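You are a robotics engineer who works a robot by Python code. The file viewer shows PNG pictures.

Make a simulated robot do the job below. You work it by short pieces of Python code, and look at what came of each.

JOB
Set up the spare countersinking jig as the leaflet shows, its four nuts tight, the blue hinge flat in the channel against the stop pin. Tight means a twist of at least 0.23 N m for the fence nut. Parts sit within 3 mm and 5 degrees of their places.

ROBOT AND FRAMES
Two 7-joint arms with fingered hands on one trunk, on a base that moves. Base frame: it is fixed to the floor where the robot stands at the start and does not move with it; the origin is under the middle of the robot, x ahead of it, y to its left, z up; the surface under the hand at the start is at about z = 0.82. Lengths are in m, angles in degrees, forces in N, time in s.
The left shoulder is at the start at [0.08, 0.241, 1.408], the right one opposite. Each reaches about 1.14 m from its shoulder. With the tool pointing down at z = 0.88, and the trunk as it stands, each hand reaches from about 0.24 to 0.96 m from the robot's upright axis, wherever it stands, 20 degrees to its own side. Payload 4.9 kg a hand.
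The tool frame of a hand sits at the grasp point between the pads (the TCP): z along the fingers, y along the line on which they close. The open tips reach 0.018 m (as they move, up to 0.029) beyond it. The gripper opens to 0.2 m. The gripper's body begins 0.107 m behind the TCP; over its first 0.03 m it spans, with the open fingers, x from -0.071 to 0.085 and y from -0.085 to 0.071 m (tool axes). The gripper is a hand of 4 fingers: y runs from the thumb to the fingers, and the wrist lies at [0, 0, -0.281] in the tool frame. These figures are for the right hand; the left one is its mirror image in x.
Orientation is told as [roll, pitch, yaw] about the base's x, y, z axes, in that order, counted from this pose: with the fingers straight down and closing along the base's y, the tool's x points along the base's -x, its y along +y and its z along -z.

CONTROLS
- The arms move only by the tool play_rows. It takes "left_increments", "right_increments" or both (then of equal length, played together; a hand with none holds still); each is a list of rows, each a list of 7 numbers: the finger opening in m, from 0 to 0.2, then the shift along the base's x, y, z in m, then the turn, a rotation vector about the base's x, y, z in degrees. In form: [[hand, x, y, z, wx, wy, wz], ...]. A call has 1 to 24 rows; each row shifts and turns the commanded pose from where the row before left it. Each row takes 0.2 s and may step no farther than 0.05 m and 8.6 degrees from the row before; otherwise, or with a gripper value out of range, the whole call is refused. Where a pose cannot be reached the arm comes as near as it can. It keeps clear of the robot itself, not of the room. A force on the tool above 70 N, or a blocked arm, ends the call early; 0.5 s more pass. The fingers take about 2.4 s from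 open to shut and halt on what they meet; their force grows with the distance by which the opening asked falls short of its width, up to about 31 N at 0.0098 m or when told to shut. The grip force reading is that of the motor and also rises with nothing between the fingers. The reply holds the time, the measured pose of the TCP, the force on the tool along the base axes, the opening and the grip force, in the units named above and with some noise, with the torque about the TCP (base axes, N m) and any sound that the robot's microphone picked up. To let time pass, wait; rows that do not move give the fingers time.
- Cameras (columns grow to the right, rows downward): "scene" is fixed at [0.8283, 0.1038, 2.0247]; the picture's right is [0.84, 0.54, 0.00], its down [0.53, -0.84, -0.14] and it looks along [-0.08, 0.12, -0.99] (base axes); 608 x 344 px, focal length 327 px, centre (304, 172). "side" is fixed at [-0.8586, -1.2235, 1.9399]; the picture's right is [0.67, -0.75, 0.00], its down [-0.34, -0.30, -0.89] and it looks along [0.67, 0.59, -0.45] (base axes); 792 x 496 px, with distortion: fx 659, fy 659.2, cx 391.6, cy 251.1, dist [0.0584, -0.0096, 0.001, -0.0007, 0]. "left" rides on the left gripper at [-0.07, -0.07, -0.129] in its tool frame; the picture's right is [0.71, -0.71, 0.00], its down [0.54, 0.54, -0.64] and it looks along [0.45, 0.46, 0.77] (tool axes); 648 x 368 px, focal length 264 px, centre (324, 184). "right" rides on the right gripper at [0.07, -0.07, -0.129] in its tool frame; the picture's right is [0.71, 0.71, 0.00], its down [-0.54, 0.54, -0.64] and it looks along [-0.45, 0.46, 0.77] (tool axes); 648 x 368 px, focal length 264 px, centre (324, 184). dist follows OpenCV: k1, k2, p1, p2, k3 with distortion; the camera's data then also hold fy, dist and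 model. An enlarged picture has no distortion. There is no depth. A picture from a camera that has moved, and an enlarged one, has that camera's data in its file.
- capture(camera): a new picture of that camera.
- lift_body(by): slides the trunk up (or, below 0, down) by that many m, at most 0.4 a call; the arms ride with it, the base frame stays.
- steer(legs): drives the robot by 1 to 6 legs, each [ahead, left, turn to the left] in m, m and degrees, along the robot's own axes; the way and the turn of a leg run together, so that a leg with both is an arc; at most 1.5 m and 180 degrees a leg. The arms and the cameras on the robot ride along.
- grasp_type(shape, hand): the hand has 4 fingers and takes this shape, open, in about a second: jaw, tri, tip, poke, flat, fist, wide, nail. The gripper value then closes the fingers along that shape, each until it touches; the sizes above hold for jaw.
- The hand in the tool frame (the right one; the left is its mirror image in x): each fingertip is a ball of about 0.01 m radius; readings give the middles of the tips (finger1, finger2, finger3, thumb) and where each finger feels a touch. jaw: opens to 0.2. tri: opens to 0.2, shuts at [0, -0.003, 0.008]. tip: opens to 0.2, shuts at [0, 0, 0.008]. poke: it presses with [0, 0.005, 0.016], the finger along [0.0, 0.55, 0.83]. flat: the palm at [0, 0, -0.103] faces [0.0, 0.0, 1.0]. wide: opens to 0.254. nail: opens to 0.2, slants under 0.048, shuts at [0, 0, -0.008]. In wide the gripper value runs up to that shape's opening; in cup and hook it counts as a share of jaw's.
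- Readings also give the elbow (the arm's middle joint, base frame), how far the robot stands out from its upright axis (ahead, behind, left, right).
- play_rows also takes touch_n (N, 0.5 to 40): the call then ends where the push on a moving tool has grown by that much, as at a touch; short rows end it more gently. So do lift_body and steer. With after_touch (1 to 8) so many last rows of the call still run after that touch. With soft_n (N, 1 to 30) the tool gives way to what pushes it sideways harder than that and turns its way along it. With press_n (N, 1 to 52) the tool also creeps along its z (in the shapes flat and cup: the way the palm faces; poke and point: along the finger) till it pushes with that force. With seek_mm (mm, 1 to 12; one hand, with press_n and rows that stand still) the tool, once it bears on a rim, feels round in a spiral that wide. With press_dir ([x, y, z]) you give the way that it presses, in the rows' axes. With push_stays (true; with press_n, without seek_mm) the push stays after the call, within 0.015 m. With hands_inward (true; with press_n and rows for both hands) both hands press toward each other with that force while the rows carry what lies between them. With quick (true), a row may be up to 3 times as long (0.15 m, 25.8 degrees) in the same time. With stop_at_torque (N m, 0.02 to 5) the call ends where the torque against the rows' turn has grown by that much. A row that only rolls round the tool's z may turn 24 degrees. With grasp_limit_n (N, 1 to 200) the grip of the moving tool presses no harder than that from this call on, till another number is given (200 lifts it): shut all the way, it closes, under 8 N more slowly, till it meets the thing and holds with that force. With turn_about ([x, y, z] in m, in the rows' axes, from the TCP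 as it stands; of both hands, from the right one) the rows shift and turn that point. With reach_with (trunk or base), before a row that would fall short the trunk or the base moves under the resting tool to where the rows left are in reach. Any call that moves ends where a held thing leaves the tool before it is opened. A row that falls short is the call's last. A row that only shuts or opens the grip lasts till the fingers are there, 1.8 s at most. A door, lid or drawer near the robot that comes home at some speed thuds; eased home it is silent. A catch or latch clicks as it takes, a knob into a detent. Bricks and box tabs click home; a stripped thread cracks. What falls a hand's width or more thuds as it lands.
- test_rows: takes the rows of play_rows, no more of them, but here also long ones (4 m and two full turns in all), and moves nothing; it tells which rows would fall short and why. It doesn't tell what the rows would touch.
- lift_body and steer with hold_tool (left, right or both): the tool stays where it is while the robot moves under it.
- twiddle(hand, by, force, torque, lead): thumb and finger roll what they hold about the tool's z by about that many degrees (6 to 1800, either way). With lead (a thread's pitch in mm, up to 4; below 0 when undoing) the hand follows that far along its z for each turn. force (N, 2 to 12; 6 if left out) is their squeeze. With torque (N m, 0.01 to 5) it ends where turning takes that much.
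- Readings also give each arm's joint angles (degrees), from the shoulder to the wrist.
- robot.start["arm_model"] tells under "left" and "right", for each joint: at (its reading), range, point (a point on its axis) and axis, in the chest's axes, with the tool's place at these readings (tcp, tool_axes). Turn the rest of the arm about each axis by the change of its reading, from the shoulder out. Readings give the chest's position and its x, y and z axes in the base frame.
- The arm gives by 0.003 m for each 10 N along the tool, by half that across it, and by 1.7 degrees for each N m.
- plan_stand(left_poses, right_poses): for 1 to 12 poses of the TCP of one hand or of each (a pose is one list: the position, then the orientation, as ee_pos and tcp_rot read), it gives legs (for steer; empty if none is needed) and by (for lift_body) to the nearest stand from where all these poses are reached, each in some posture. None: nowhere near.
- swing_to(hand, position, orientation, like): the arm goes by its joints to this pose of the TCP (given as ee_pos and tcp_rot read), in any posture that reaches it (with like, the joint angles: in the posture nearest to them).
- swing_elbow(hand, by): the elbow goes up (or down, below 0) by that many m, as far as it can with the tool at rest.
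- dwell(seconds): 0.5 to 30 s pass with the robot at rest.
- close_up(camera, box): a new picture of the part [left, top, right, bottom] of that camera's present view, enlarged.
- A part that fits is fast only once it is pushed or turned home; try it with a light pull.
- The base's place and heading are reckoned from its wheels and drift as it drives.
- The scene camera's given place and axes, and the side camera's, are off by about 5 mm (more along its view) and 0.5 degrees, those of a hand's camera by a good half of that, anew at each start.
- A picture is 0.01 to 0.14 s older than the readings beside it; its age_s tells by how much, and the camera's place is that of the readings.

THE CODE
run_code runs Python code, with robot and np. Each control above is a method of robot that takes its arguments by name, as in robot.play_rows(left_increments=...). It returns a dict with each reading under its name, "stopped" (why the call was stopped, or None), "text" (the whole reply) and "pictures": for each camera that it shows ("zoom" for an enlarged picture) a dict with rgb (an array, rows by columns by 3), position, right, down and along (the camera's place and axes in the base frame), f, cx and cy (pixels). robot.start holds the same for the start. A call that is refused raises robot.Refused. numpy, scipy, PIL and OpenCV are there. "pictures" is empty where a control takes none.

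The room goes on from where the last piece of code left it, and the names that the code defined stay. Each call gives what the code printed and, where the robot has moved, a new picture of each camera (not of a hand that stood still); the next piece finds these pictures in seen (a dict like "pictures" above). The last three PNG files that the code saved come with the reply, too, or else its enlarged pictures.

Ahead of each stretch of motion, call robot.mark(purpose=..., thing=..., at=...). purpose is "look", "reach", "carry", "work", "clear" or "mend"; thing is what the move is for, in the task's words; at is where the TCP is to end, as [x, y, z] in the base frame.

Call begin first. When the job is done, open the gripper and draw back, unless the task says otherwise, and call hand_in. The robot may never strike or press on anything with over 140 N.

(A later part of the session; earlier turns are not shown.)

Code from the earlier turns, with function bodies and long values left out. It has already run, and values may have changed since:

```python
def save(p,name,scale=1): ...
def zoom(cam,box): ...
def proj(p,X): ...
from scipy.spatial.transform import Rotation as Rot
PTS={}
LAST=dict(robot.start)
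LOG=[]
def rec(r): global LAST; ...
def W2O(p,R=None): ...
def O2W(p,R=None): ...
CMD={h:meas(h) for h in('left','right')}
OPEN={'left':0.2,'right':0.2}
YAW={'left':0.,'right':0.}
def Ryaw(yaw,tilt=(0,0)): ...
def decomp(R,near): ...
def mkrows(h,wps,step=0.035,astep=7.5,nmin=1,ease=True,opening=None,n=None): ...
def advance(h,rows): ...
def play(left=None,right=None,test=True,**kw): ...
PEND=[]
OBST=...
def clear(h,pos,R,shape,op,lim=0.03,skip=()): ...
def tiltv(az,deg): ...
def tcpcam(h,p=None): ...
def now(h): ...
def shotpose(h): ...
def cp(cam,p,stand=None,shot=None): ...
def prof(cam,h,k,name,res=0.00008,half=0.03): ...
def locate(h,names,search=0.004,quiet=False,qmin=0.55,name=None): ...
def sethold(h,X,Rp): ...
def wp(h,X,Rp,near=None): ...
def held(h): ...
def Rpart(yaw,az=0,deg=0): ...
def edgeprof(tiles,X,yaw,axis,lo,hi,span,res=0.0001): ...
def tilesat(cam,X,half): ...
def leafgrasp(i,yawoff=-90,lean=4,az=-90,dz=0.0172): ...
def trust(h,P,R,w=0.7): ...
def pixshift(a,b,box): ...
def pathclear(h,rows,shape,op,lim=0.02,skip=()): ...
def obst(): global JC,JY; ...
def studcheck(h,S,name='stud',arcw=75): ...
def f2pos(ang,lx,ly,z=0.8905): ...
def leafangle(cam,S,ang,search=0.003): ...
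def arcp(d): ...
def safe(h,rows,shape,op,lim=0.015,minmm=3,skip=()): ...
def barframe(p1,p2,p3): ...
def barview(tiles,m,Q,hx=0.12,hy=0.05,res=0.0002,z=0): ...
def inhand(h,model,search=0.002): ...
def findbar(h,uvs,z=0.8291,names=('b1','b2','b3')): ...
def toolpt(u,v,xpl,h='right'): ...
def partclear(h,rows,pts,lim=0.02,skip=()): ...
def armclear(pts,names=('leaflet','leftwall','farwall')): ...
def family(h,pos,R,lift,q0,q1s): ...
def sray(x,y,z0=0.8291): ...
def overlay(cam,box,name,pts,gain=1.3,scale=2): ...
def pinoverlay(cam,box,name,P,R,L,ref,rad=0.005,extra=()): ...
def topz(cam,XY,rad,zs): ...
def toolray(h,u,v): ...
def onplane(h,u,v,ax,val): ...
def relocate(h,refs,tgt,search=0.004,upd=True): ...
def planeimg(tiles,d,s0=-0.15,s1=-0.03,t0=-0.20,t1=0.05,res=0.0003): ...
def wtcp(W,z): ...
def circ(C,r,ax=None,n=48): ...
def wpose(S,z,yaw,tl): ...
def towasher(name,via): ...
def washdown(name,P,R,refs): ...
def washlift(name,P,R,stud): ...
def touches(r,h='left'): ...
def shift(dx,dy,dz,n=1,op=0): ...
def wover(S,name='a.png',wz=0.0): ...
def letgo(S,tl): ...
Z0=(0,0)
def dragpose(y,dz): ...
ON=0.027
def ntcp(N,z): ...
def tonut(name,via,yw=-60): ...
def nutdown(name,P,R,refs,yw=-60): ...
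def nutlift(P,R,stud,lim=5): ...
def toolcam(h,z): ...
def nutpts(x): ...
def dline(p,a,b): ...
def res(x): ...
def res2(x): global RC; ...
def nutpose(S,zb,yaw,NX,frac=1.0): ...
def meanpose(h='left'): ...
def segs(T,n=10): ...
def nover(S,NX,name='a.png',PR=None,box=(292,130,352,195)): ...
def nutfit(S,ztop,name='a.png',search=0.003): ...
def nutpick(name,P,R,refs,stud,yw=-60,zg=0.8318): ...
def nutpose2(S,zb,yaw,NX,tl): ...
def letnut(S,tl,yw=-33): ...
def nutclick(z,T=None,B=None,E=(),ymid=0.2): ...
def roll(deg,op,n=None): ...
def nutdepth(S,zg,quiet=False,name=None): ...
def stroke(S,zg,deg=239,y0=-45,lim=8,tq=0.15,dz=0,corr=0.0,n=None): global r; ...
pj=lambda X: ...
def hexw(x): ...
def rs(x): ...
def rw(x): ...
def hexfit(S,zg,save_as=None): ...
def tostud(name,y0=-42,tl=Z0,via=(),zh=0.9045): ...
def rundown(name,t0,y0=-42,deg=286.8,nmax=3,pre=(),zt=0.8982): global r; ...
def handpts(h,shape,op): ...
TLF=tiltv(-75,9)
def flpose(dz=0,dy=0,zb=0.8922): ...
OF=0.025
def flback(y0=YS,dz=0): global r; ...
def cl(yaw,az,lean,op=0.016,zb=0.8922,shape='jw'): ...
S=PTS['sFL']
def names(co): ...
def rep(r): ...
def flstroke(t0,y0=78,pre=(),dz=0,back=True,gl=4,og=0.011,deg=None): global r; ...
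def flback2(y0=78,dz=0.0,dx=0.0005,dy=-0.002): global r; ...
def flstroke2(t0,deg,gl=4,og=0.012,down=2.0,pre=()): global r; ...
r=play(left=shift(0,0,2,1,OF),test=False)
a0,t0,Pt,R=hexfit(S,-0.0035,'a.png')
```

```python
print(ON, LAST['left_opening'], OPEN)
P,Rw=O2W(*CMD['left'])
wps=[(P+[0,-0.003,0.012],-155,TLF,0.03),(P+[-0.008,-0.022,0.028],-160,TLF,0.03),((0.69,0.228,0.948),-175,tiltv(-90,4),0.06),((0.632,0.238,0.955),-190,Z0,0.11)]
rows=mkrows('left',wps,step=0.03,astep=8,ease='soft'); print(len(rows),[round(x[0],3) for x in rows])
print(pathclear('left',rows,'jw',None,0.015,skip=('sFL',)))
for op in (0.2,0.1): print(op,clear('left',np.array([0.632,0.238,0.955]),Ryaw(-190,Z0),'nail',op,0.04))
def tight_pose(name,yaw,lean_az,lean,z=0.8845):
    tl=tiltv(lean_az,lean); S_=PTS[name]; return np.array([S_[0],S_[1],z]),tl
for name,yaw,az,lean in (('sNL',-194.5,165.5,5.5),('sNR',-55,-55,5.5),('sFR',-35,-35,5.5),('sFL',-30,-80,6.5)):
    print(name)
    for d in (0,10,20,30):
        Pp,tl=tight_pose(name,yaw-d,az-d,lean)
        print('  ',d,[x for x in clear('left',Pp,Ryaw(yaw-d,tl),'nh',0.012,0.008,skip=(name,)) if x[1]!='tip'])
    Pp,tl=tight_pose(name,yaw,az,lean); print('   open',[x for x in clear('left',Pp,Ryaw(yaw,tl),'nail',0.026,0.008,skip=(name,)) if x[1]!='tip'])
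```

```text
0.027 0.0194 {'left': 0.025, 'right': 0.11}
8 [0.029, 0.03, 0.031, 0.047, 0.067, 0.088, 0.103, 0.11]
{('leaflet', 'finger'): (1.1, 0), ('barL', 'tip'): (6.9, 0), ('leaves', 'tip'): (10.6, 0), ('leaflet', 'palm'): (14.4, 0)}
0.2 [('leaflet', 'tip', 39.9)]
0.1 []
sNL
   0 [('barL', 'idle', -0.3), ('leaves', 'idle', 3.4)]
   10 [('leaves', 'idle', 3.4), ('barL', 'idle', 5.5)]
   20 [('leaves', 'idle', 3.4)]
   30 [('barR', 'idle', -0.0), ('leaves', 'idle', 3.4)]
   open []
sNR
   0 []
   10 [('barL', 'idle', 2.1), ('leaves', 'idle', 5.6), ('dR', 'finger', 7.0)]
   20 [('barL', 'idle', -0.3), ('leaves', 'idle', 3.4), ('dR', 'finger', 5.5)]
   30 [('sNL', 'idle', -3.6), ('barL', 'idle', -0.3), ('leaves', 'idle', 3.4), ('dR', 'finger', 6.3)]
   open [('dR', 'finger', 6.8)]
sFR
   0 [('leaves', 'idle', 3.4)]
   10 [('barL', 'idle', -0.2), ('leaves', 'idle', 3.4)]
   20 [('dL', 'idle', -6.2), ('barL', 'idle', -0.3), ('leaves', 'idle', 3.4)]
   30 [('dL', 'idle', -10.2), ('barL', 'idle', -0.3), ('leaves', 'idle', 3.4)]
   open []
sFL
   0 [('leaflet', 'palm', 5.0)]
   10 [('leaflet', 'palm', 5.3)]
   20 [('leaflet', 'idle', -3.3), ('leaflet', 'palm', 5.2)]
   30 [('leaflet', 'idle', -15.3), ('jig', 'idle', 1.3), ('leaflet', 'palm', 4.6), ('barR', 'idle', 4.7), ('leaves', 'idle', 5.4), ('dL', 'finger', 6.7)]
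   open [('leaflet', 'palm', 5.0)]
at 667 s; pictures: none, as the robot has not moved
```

```python
robot.mark(purpose='clear',thing='nut',at=list(W2O([0.632,0.238,0.955])))
rows=[[OF,0,0,0,0,0,0]]+shift(0,-2,9,1,OF)
p_=P+[0,-0.002,0.009]
cm=(CMD['left'][0].copy(),CMD['left'][1].copy()); ya_=YAW['left']
advance('left',rows)
wps=[(P+[-0.006,-0.022,0.026],-158,TLF,0.027),((0.69,0.228,0.948),-175,tiltv(-90,4),0.06),((0.632,0.238,0.955),-190,Z0,0.11)]
rows2=mkrows('left',wps,step=0.03,astep=8,ease='soft'); CMD['left']=cm; YAW['left']=ya_
rows=rows+rows2
print(len(rows),pathclear('left',rows,'jw',None,0.015,skip=('sFL',)))
r=play(left=rows); rep(r)
S=PTS['sNL']; YT=-194.5; TT=tiltv(165.5,7)
robot.mark(purpose='reach',thing='nut',at=list(W2O([S[0],S[1],0.8845])))
r=rec(robot.grasp_type(shape='nail',hand='left')); OPEN['left']=0.2; print(r['t'],r['stopped'],r['left_opening'])
rows=mkrows('left',[((0.628,0.256,0.945),-192,tiltv(165.5,3),0.10),((S[0],S[1],0.925),YT,TT,0.03),((S[0],S[1],0.900),YT,TT,ON)],step=0.01,astep=8,ease='soft',n=12)
print(len(rows),[round(x[0],3) for x in rows],pathclear('left',rows,'nail',None,0.015))
```

```text
11 {('barL', 'tip'): (0.2, 0), ('leaflet', 'finger'): (1.4, 0), ('leaves', 'tip'): (3.9, 0), ('jig', 'tip'): (12.7, 0), ('leaflet', 'palm'): (13.1, 0), ('barL', 'finger'): (13.8, 0), ('dL', 'tip'): (14.7, 0), ('dL', 'finger'): (14.7, 0)}
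669.5 None F [0.5, 0.6, 1.1] T [-0.02, -0.03, -0.02] [0.6358, 0.2372, 0.9538] [-0.5, 0.3, 169.6] op 0.0952 0.1 
    [[-0.0568, 0.0004, 0.0082], [-0.0006, 0.0567, 0.0077], [0.0567, -0.0004, 0.0082], [0.001, -0.0585, 0.0087]] 
    None
670.5 None 0.195
12 [0.191, 0.171, 0.141, 0.106, 0.076, 0.049, 0.032, 0.029, 0.028, 0.027, 0.027, 0.027] {('sNL', 'tip'): (12.5, 11)}
at 670 s; pictures: scene, left, side
```

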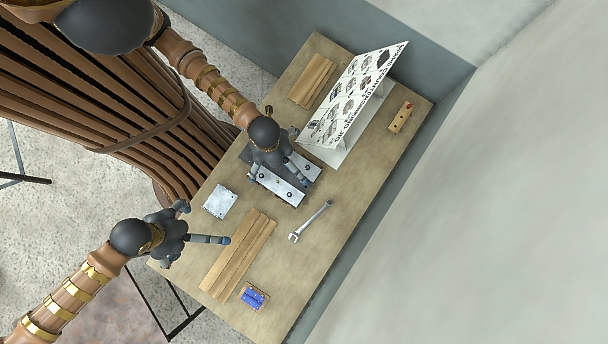

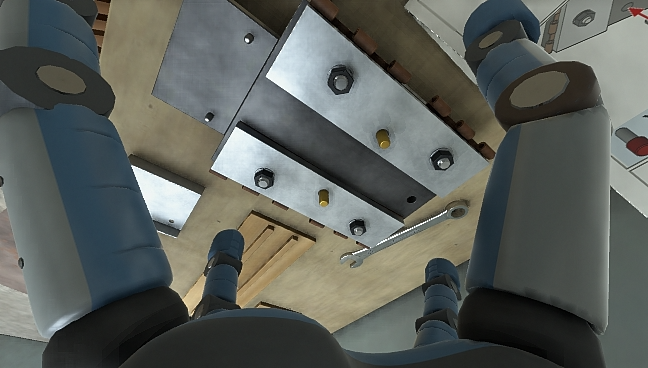

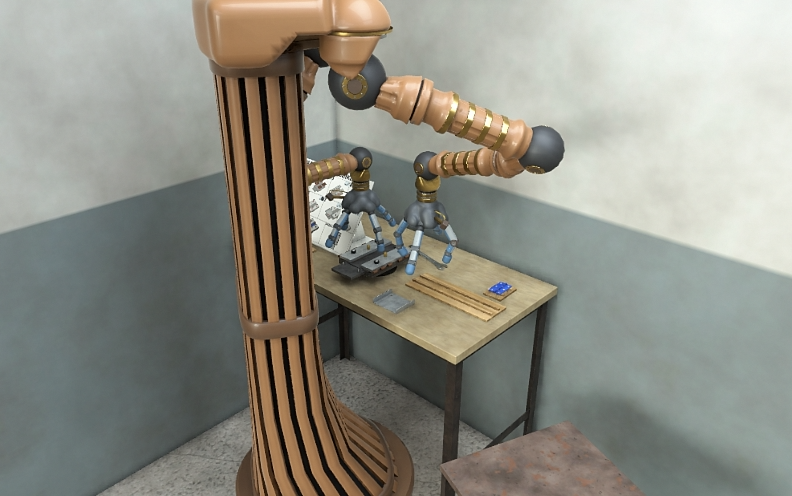

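```python
rows=mkrows('left',[((0.628,0.256,0.945),-192,tiltv(165.5,3),0.09),((S[0],S[1],0.925),YT,TT,0.027),((S[0],S[1],0.897),YT,TT,ON)],step=0.01,astep=8,ease='soft',n=14)
r=play(left=rows); rep(r)
P,Rw=locate('left',['sNL','sNR','sFL','hS'],0.004); PEND.clear()
a0,t0,Pt,R=hexfit(S,-0.0035,'a.png'); print(decomp(Rw,YT))
save(robot.capture(camera='left')['pictures']['left'],'b.png',2)
```

```text
673.8 None F [-0.2, 0.5, -0.3] T [-0.01, -0.01, 0.01] [0.6269, 0.2746, 0.8956] [-0.3, 7.1, 164.9] op 0.03 3.4 
    [[-0.1435, 0.0003, -0.0097], [0.0, 0.0243, -0.007], [0.1463, 0.0007, -0.0123], [-0.0002, -0.0255, -0.0075]] 
    None
locate [('sNL', 1.0), ('sFL', 0.79)] P [0.6222 0.2763 0.8958] -cmd [-1.4   2.03 -1.2 ] shot [-0.89  0.61  0.37] sd [0.27 0.3  0.34] res [-0.1 -0.8  0.1  0.8]
nut top - stud top -2.76 mm (lateral -0.01) q 1.00 0.53  hand-stud [-1.29  1.88] z 0.8954
hex corner az 45.0  top -3.44  score 4.80
(np.float64(-194.5218962693584), array([-1.4265, -6.901 ]))
at 674 s; pictures: scene, left, side, a.png, b.png
```

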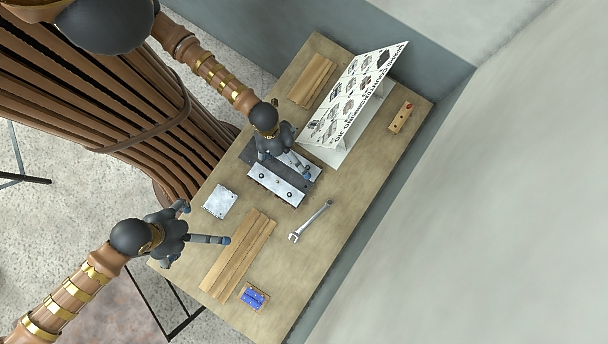

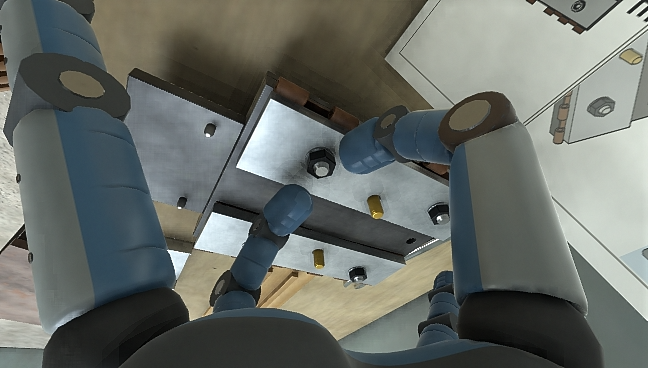

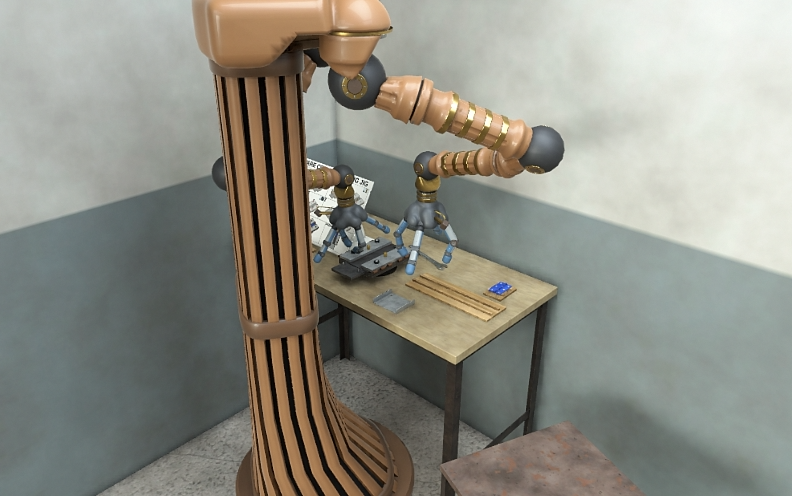

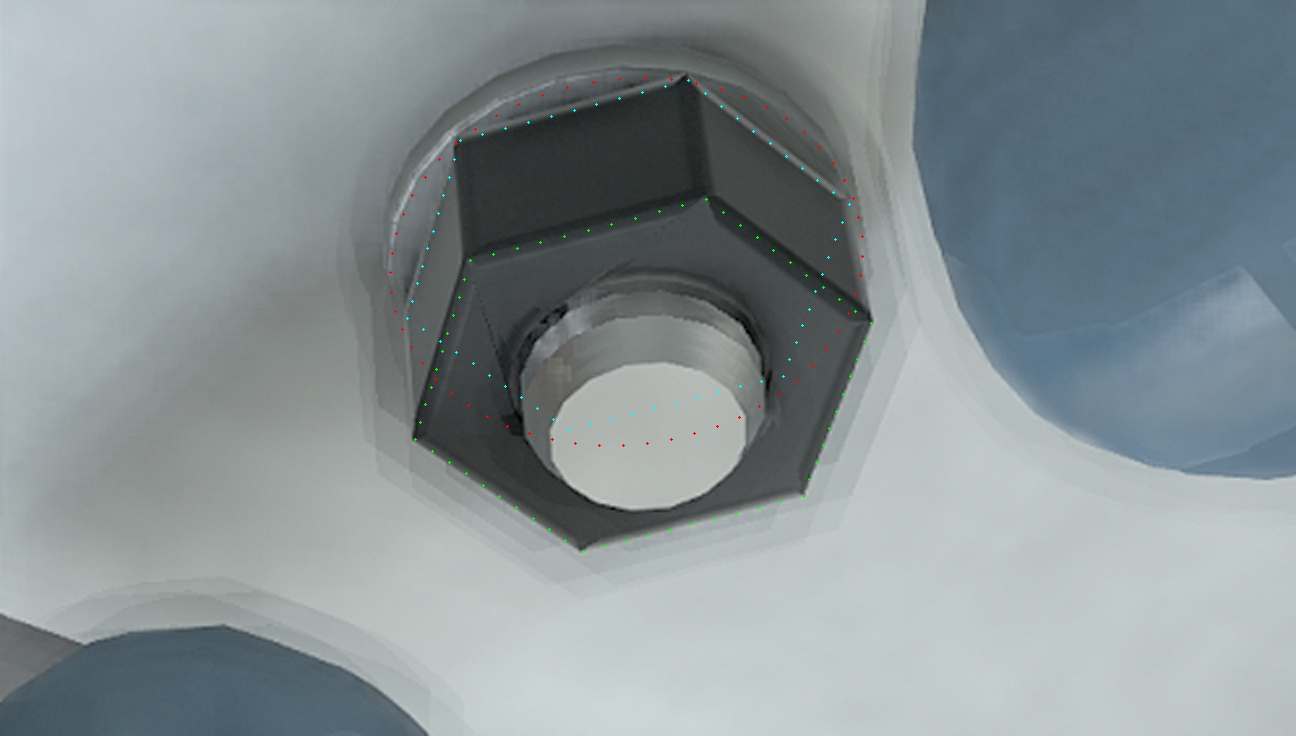

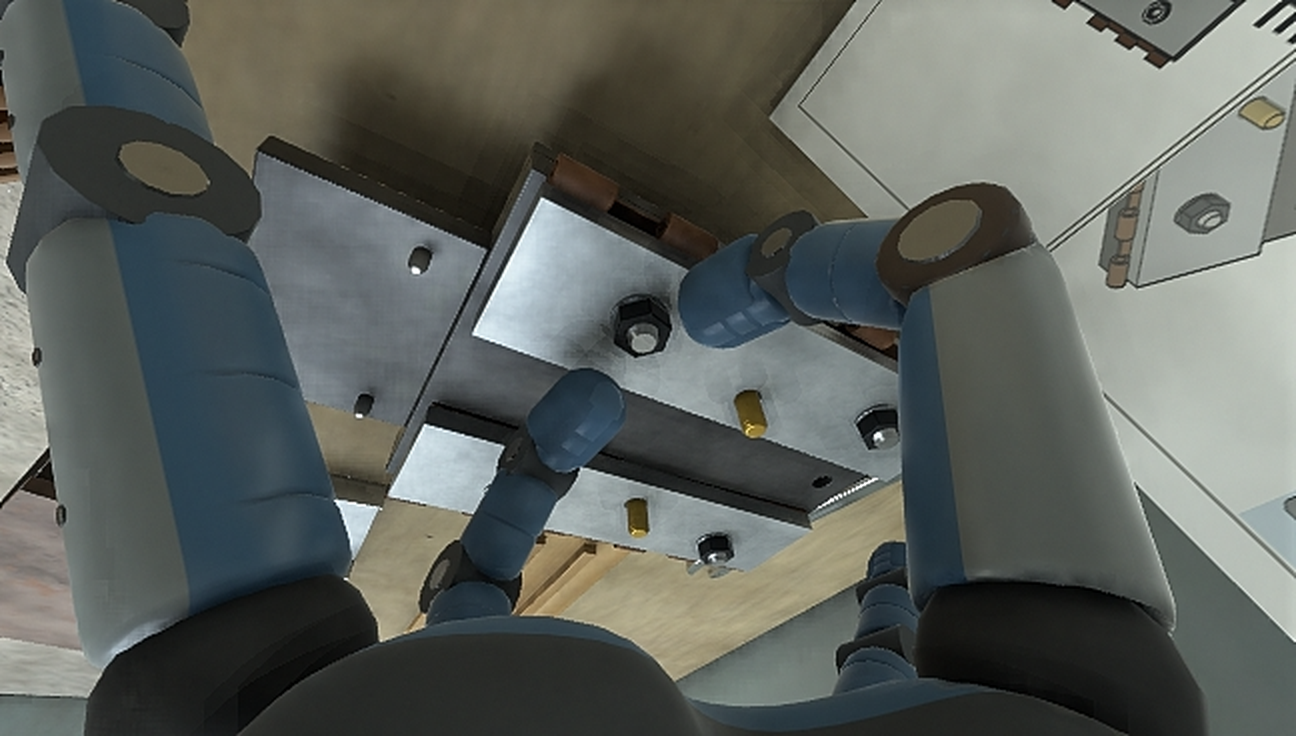

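```python
robot.mark(purpose='work',thing='nut',at=list(W2O([S[0],S[1],0.8848])))
r=play(left=shift(1.3,-1.9,-5,1,ON)+shift(0,0,-5.8,2,ON),touch_n=5); rep(r)
if r['stopped'] is None:
    r=play(left=[[0,0,0,0,0,0,0]]*2,grasp_limit_n=32,test=False); rep(r)
    p_=robot.capture(camera='left')['pictures']['left']; uv=proj(cp('left',p_),S)
    save(zoom('left',(uv[0]-50,uv[1]-40,uv[0]+50,uv[1]+30)),'a.png',2)
```

```text
674.7 None F [0.3, -0.6, -0.1] T [-0.01, 0.0, 0.06] [0.6276, 0.2726, 0.8873] [-0.3, 7.1, 164.9] op 0.0274 0.0 
    [[-0.1461, 0.0, -0.0125], [-0.0007, 0.0224, -0.008], [0.1449, 0.0002, -0.0128], [-0.0008, -0.0222, -0.008]] 
    None
676.4 None F [-1.2, 0.0, 2.7] T [0.0, -0.02, -0.03] [0.6279, 0.2732, 0.8881] [-0.4, 7.1, 164.8] op 0.0089 10.1 
    [[-0.1366, -0.0002, -0.0057], [0.0003, 0.0139, -0.0067], [0.137, -0.0006, -0.0062], [0.0003, -0.0154, -0.0079]] 
    [None, [0.0002, 0.0076, 0.001], None, [-0.0007, -0.0097, 0.001]]
at 676 s; pictures: scene, left, side, a.png
```

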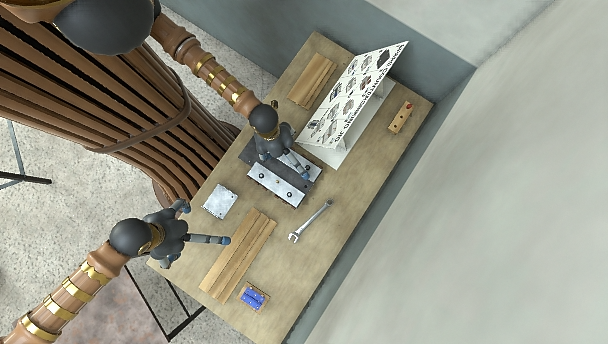

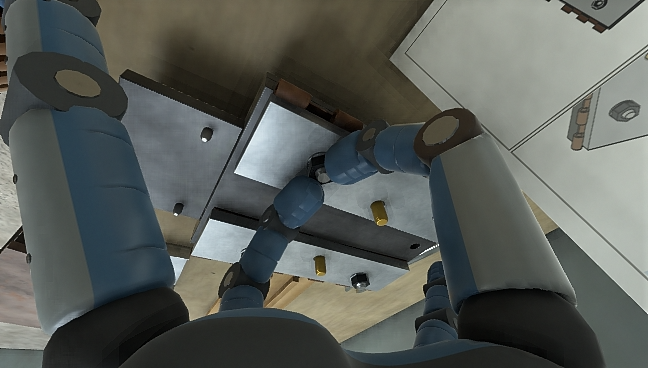

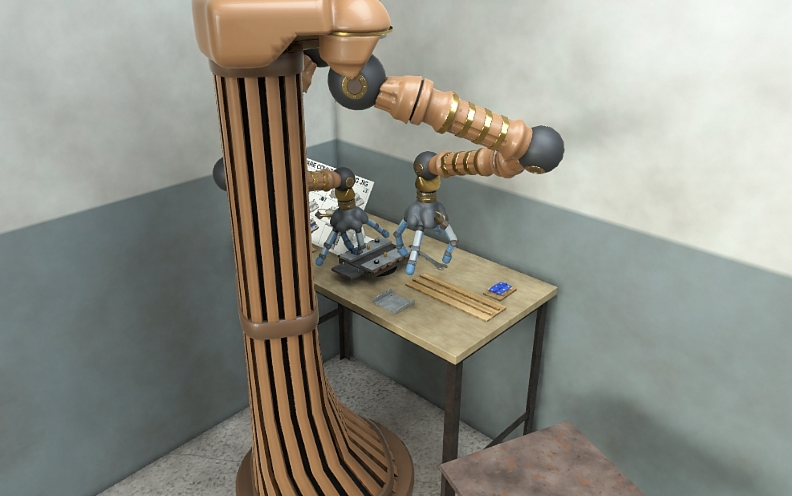

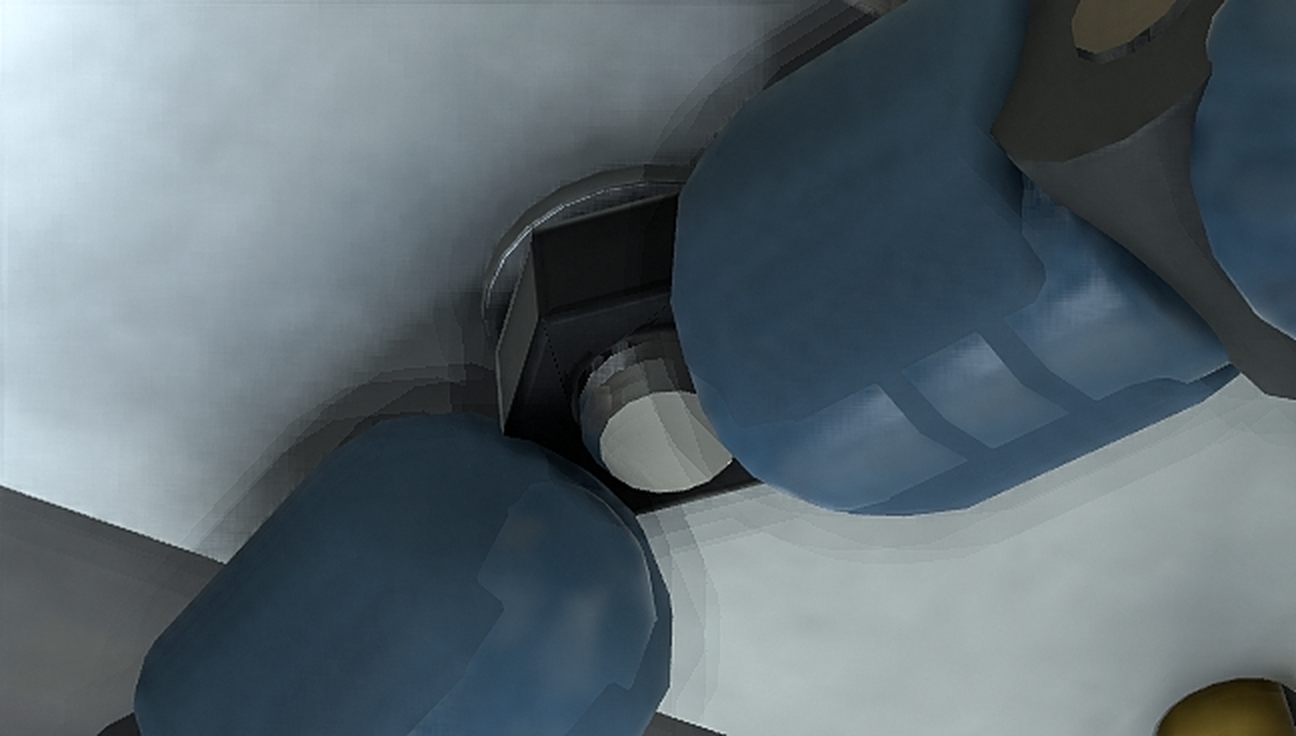

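```python
r=play(left=shift(0,0,-3,2,0)+[[0,0,0,0,0,0,0]]*3,test=False); rep(r)
P,Rw=locate('left',['sNL','sNR','sFL','hS'],0.004); PEND.clear()
p_=robot.capture(camera='left')['pictures']['left']; uv=proj(cp('left',p_),S)
save(zoom('left',(uv[0]-50,uv[1]-40,uv[0]+50,uv[1]+30)),'a.png',2)
print(r['text'])
```

```text
677.9 None F [-2.8, 0.0, 10.2] T [0.01, -0.01, -0.01] [0.6279, 0.2733, 0.8879] [-0.5, 7.2, 164.8] op 0.0088 21.6 
    [[-0.1276, -0.0003, 0.0015], [0.0003, 0.0139, -0.0067], [0.1269, 0.0006, 0.0008], [0.0003, -0.0154, -0.0079]] 
    [None, [0.0011, 0.007, 0.001], None, [0.0008, -0.0089, 0.0009]]
locate [('sNL', 0.83), ('hS', 0.65)] P [0.6228 0.274  0.8874] -cmd [-2.11  1.66  4.18] shot [-1.29  0.43 -0.06] sd [0.29 0.37 0.43] res [ 0.2 -1.  -0.3  1. ]
t: 677.9
left_ee_pos: [0.6279, 0.2733, 0.8879]
left_tcp_rot: [-0.5, 7.2, 164.8]
left_contact_force: [-2.8, 0.0, 10.2]
left_mean force: [-2.1, -0.53, 9.82]
left_ft_torque: [0.01, -0.01, -0.01]
left_opening: 0.0088
left_finger_force: 21.6
left_shape: nail
left_fingertips: [[-0.1276, -0.0003, 0.0015], [0.0003, 0.0139, -0.0067], [0.1269, 0.0006, 0.0008], [0.0003, -0.0154, -0.0079]]
left_touch: [-, [0.0011, 0.007, 0.001], -, [0.0008, -0.0089, 0.0009]]
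left_joint angles: [8.7, -43.7, 18.7, 121.9, 13.5, -72.7, -96.2]
left_elbow: [0.1967, 0.3359, 1.2801]
right_ee_pos: [0.5381, -0.1202, 1.041]
right_tcp_rot: [0.5, -0.2, 21.4]
right_contact_force: [-0.2, -0.4, -0.5]
right_mean force: [0.13, -0.07, 0.05]
right_ft_torque: [0.02, -0.04, -0.02]
right_opening: 0.1097
right_finger_force: 0.1
right_shape: tip
right_fingertips: [[0.1456, 0.0, -0.0119], [0.0, 0.0644, 0.0081], [-0.1437, 0.0002, -0.011], [0.0002, -0.0649, 0.0085]]
right_joint angles: [17.6, 72.2, -126.3, 124.0, 53.4, -72.3, -27.3]
right_elbow: [0.4639, -0.5027, 1.4649]
left joints allow a turn about the tool's z of: [140.0, 0.0]
trunk travel left (down, up): [-0.645, 0.195]
robot x, y, heading: [0.2444, 0.0457, -33.7]
stands out: [0.581, 0.3, 0.48, 0.42]
chest position: [0.2462, 0.0464, 1.627]
chest axes: [[0.8307, -0.5568, -0.0014], [0.5568, 0.8307, 0.0], [0.0011, -0.0008, 1.0]]
at 678 s; pictures: scene, side, a.png
```

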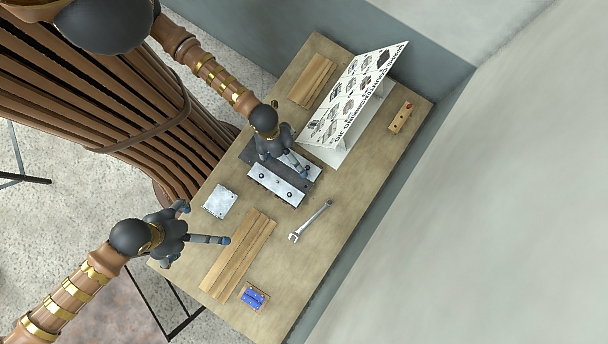

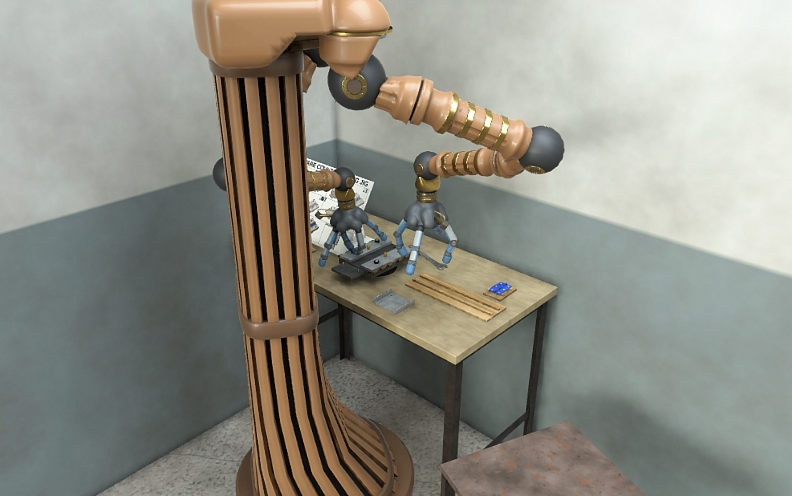

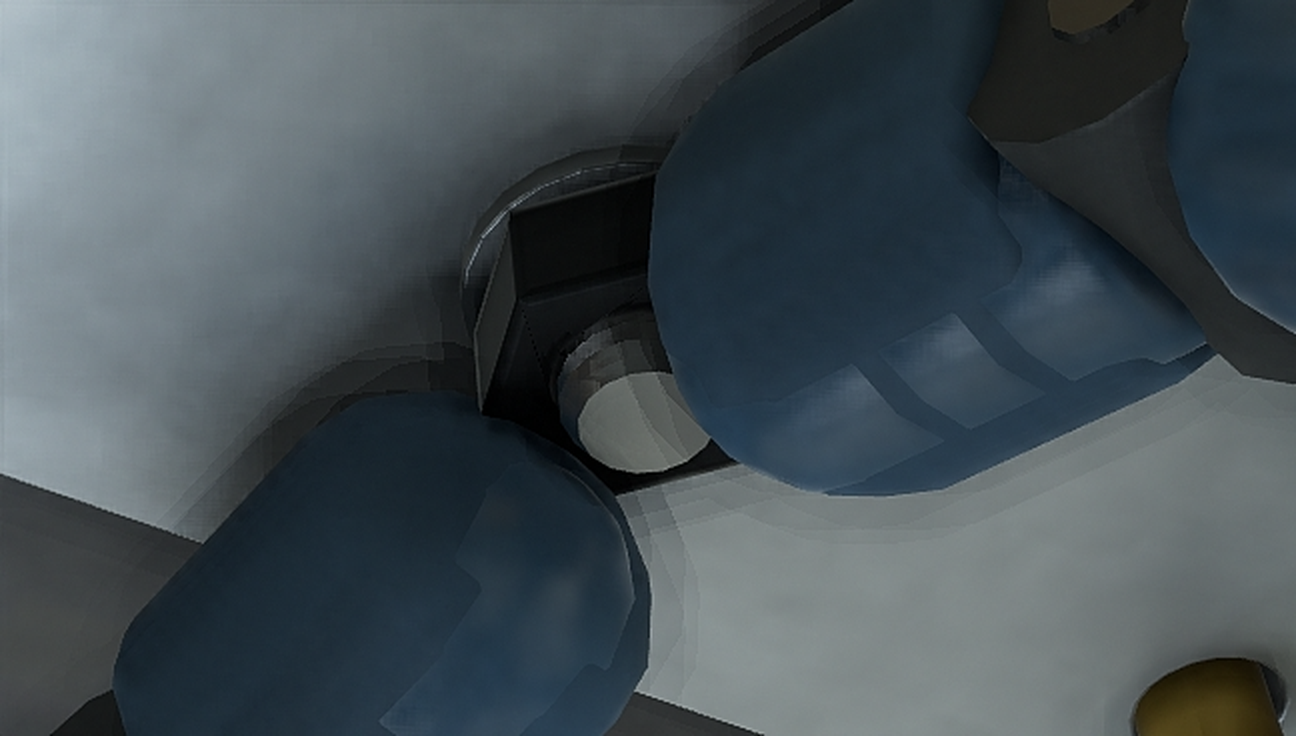

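```python
def twist(deg,step=2.5,tq=0.30):
    global r
    n=int(np.ceil(deg/step)); rows=[[0,0,0,0,0,0,-deg/n]]*n
    y_=YAW['left']
    r=play(left=rows,stop_at_torque=tq); rep(r)
    T_=[]
    rr=rec(robot.dwell(seconds=0.5)); rep(rr); print(rr['text'].split('right_ee_pos')[0][-700:] if rr['stopped'] else '', 'yaw from',y_,'to',decomp(O2W(*tcpcam('left'))[1],y_)[0])
    return r
r=twist(24)
print(r['text'][:400])
p_=robot.capture(camera='left')['pictures']['left']; uv=proj(cp('left',p_),S)
save(zoom('left',(uv[0]-50,uv[1]-40,uv[0]+50,uv[1]+30)),'a.png',2)
```

```text
680.3 None F [-3.7, 0.8, 12.6] T [0.0, 0.03, 0.03] [0.6278, 0.2734, 0.8879] [-0.1, 7.1, 141.1] op 0.0083 30.8 
    [[-0.1146, 0.0, 0.0059], [-0.001, 0.015, -0.0076], [0.1155, 0.0004, 0.006], [0.0003, -0.0154, -0.0079]] 
    [None, [0.0002, 0.0078, 0.0019], None, [0.001, -0.0093, 0.0007]]
680.8 None F [-4.4, 0.4, 13.3] T [0.0, 0.03, 0.04] [0.6278, 0.2734, 0.8879] [-0.1, 7.1, 141.1] op 0.0083 30.9 
    [[-0.1146, 0.0, 0.0059], [-0.001, 0.015, -0.0076], [0.1155, 0.0004, 0.006], [0.0003, -0.0154, -0.0079]] 
    [None, [-0.0001, 0.0082, 0.0014], None, [0.0014, -0.0083, 0.0015]]
 yaw from -194.5 to -218.34109483645082
t: 680.3
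left_ee_pos: [0.6278, 0.2734, 0.8879]
left_tcp_rot: [-0.1, 7.1, 141.1]
left_contact_force: [-3.7, 0.8, 12.6]
left_ft_torque: [0.0, 0.03, 0.03]
left_opening: 0.0083
left_finger_force: 30.8
left_shape: nail
left_fingertips: [[-0.1146, 0.0, 0.0059], [-0.001, 0.015, -0.0076], [0.1155, 0.0004, 0.006], [0.0003, -0.0154, -0.0079]]
left_touch: [-, [0.0002, 0.0078, 0.0019], -, [0.001, -0.0093, 0.0
at 681 s; pictures: scene, left, side, a.png
```

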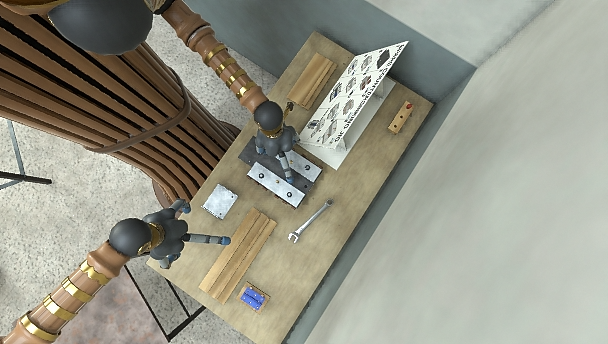

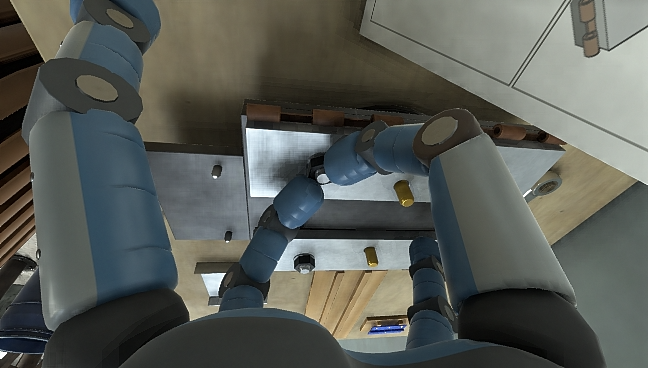

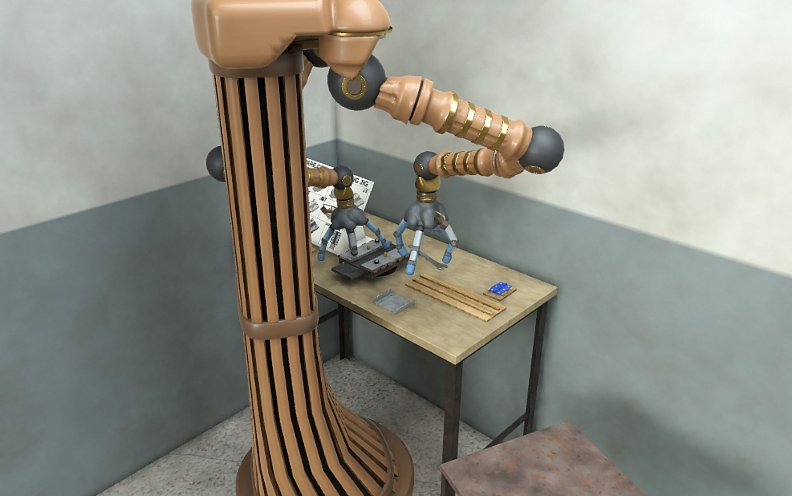

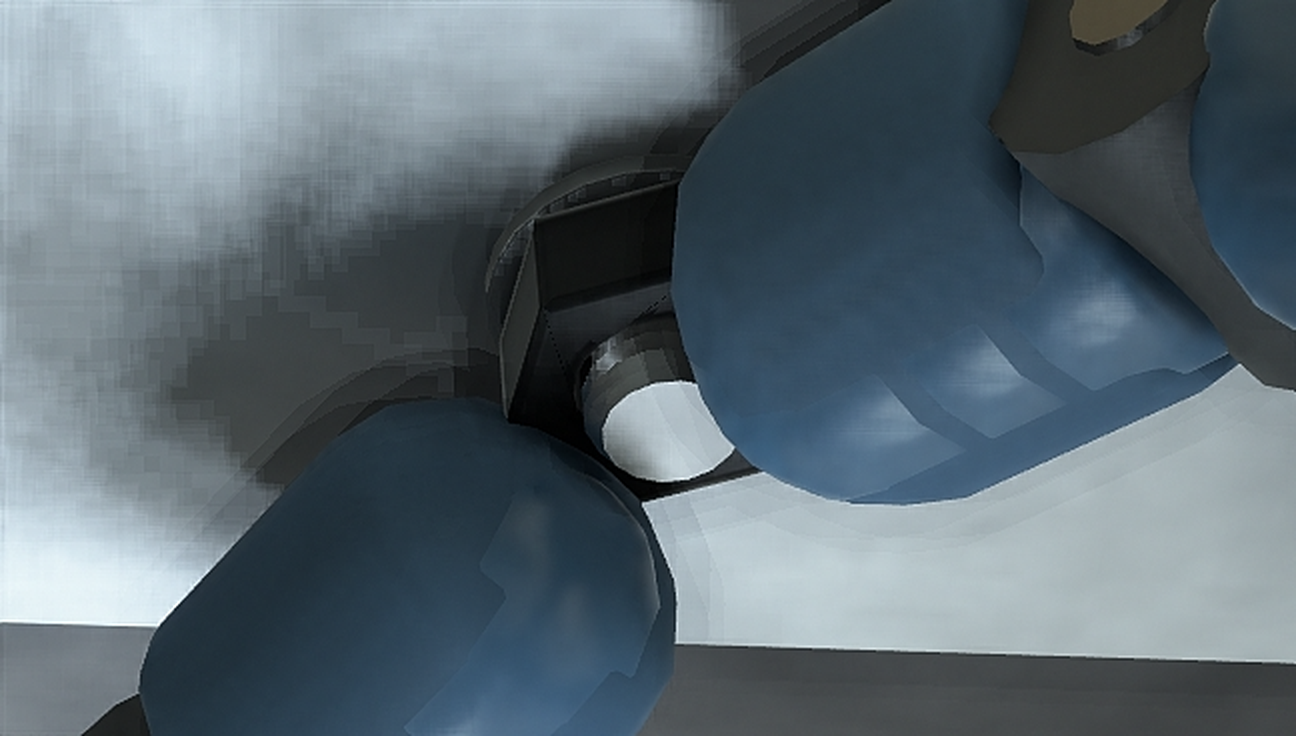

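```python
rows=[[0,0,0,0,0,0,-2.4]]*5
P,Rw=now('left')
for d in (0,6,12,14,16):
    Rn=Rot.from_rotvec([0,0,np.radians(-d)]).as_matrix()@Rw
    tip=P+Rn@np.array([0.1155,0,0.006]); tip2=P+Rn@np.array([-0.1146,0,0.006]); t_=tip if tip[0]>tip2[0] else tip2
    print(d,np.round(t_,4),'to dowel',round(np.linalg.norm(t_[:2]-OBST['dR'][0][:2])*1000,1))
r=twist(12,2.4)
p_=robot.capture(camera='left')['pictures']['left']; uv=proj(cp('left',p_),S)
save(zoom('left',(uv[0]-50,uv[1]-40,uv[0]+50,uv[1]+30)),'a.png',2)
```

```text
0 [0.7152 0.2009 0.8939] to dowel 44.9
6 [0.7073 0.1918 0.8939] to dowel 33.1
12 [0.6984 0.1836 0.8939] to dowel 21.1
14 [0.6952 0.1811 0.8939] to dowel 17.1
16 [0.692  0.1787 0.8939] to dowel 13.1
682.1 None F [-5.1, -0.3, 13.0] T [-0.05, 0.01, 0.04] [0.6277, 0.2734, 0.8878] [-0.2, 7.0, 129.2] op 0.0083 31.1 
    [[-0.1146, 0.0, 0.0059], [-0.001, 0.015, -0.0076], [0.1155, 0.0004, 0.006], [0.0003, -0.0154, -0.0079]] 
    [None, [-0.0002, 0.0077, 0.001], None, [0.0016, -0.0089, 0.0006]]
682.6 None F [-5.2, 0.9, 13.1] T [-0.02, 0.02, 0.07] [0.6277, 0.2734, 0.8878] [-0.2, 6.9, 129.2] op 0.0083 31.1 
    [[-0.1146, 0.0, 0.0059], [-0.001, 0.015, -0.0076], [0.1155, 0.0004, 0.006], [0.0003, -0.0154, -0.0079]] 
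    [None, [-0.0001, 0.008, 0.0009], None, [0.0022, -0.0088, 0.0009]]
 yaw from -218.49999999999997 to -230.04995951746739
at 683 s; pictures: scene, left, side, a.png
```

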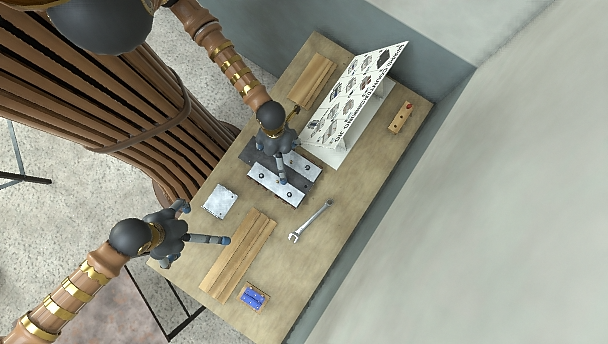

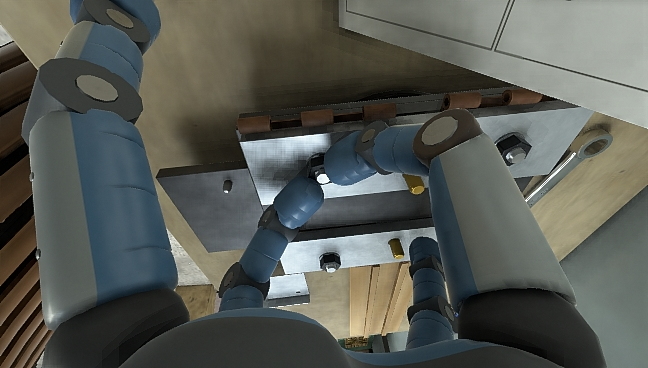

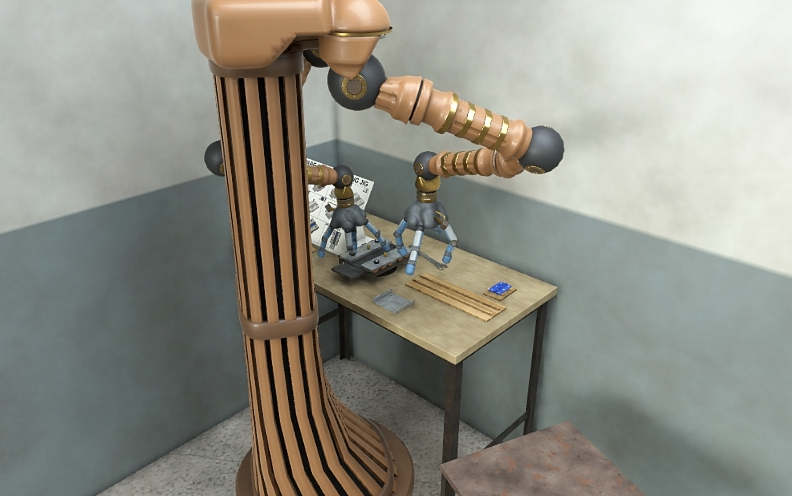

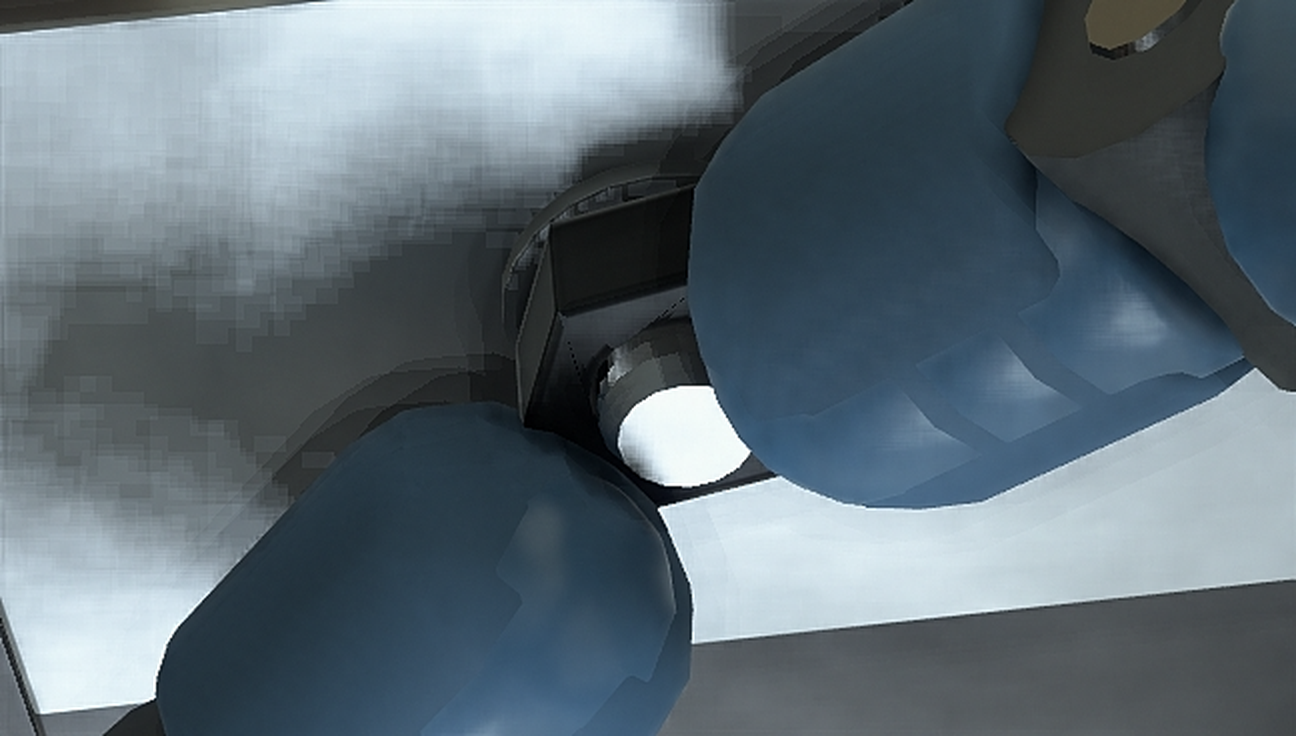

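```python
def rv_rows(vecs,op=0): return [[op,0,0,0,*v] for v in vecs]
p_,R_=CMD['left']; yax=R_[:,1].copy()
# sign: which way raises the jig-side idle finger
for sg in (1,-1):
    Rn=Rot.from_rotvec(np.radians(sg*10)*yax).as_matrix()@R_
    print(sg,np.round(O2W(p_,Rn)[1][:,2],3))
sg=1 if O2W(p_,Rot.from_rotvec(np.radians(10)*yax).as_matrix()@R_)[1][2,2]>R_[2,2] else -1
rowsA=rv_rows([sg*yax*5]*2)
rowsB=[[0,0,0,0,0,0,-3]]*14
cm=(CMD['left'][0].copy(),CMD['left'][1].copy())
CMD['left']=(cm[0]+[0,0,0.002],cm[1])
for k in (0,4,7,10,12,14): print(k,pathclear('left',rowsA+rowsB[:k],'nh',0.012,0.012,skip=('sNL',)))
CMD['left']=cm
print(robot.test_rows(left_increments=rowsA+rowsB)['text'])
```

```text
1 [ 0.186 -0.226 -0.956]
-1 [-0.033  0.04  -0.999]
0 {('barL', 'tip'): (2.7, 1), ('dR', 'idle'): (5.7, 0), ('leaves', 'tip'): (6.4, 1)}
4 {('barL', 'tip'): (2.7, 1), ('dR', 'idle'): (5.7, 0), ('leaves', 'tip'): (6.4, 1), ('leaflet', 'finger'): (8.4, 5)}
7 {('barL', 'tip'): (2.7, 1), ('dR', 'idle'): (5.7, 0), ('leaves', 'tip'): (6.4, 1), ('leaflet', 'finger'): (8.4, 5)}
10 {('barL', 'tip'): (2.7, 1), ('dR', 'idle'): (5.7, 0), ('leaves', 'tip'): (6.4, 1), ('leaflet', 'finger'): (8.4, 5)}
12 {('barL', 'tip'): (2.7, 1), ('dR', 'idle'): (5.7, 0), ('leaves', 'tip'): (6.4, 1), ('leaflet', 'finger'): (8.4, 5)}
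14 {('barL', 'tip'): (2.7, 1), ('dR', 'idle'): (5.7, 0), ('leaves', 'tip'): (6.4, 1), ('leaflet', 'finger'): (8.4, 5), ('dL', 'finger'): (9.2, 15), ('sNR', 'idle'): (11.5, 14), ('dL', 'tip'): (9.7, 15), ('leaflet', 'idle'): (8.7, 15), ('leaflet', 'camera'): (10.3, 15)}
every row is in reach
left fingertips at the last pose, as now bent (base frame): [[0.635, 0.381, 0.843], [0.614, 0.276, 0.889], [0.623, 0.161, 0.911], [0.644, 0.275, 0.891]]
at 683 s; pictures: scene, side
```

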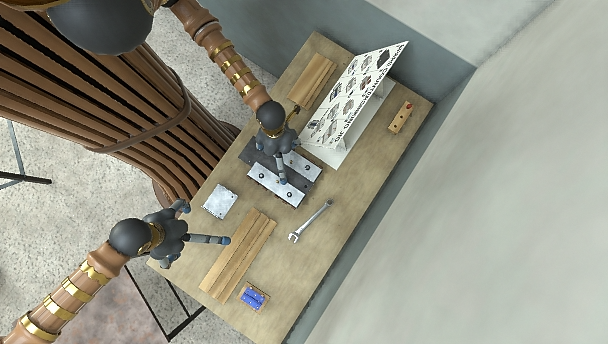

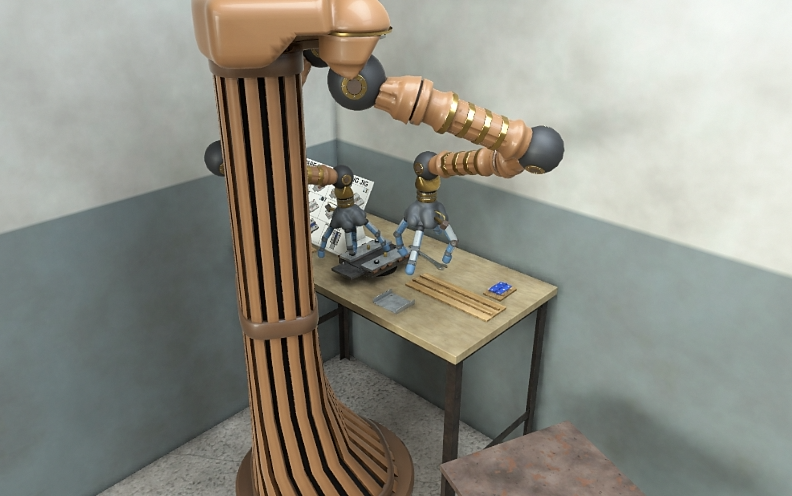

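```python
r=play(left=rowsA+[[0,0,0,0,0,0,-3]]*2,stop_at_torque=0.35); rep(r)
if r['stopped'] is None and r['left_finger_force']>25 and r['left_opening']>0.006:
    r=twist(36,3,0.25)
p_=robot.capture(camera='left')['pictures']['left']; uv=proj(cp('left',p_),S)
save(zoom('left',(uv[0]-50,uv[1]-40,uv[0]+50,uv[1]+30)),'a.png',2)
```

```text
683.7 None F [-5.5, -0.3, 13.8] T [0.02, 0.13, 0.08] [0.6277, 0.2733, 0.8877] [0.1, 17.0, 123.6] op 0.0084 31.3 
    [[-0.1146, 0.0, 0.0059], [-0.001, 0.015, -0.0076], [0.1145, 0.0, 0.005], [0.0003, -0.0154, -0.0079]] 
    [None, [-0.0022, 0.0075, 0.0014], None, [0.0007, -0.0092, 0.0013]]
687.2 None F [-6.6, 1.3, 12.4] T [0.05, 0.19, 0.24] [0.6266, 0.2745, 0.8863] [0.4, 17.2, 87.4] op 0.0081 30.7 
    [[-0.1154, -0.0001, 0.0074], [0.0034, 0.0166, -0.0059], [0.1145, 0.0, 0.005], [0.0003, -0.0154, -0.0079]] 
    [None, [-0.0038, 0.0099, 0.0027], None, [0.004, -0.0087, 0.0007]]
687.7 None F [-5.8, 0.3, 11.7] T [0.03, 0.25, 0.28] [0.6266, 0.2745, 0.8863] [0.2, 17.1, 87.6] op 0.0081 31.0 
    [[-0.1154, -0.0001, 0.0074], [0.0034, 0.0166, -0.0059], [0.1145, 0.0, 0.005], [0.0003, -0.0154, -0.0079]] 
    [None, [-0.0023, 0.0103, 0.0025], None, [0.0046, -0.009, 0.002]]
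 yaw from -236.49999999999997 to -271.8583855107711
at 688 s; pictures: scene, left, side, a.png
```

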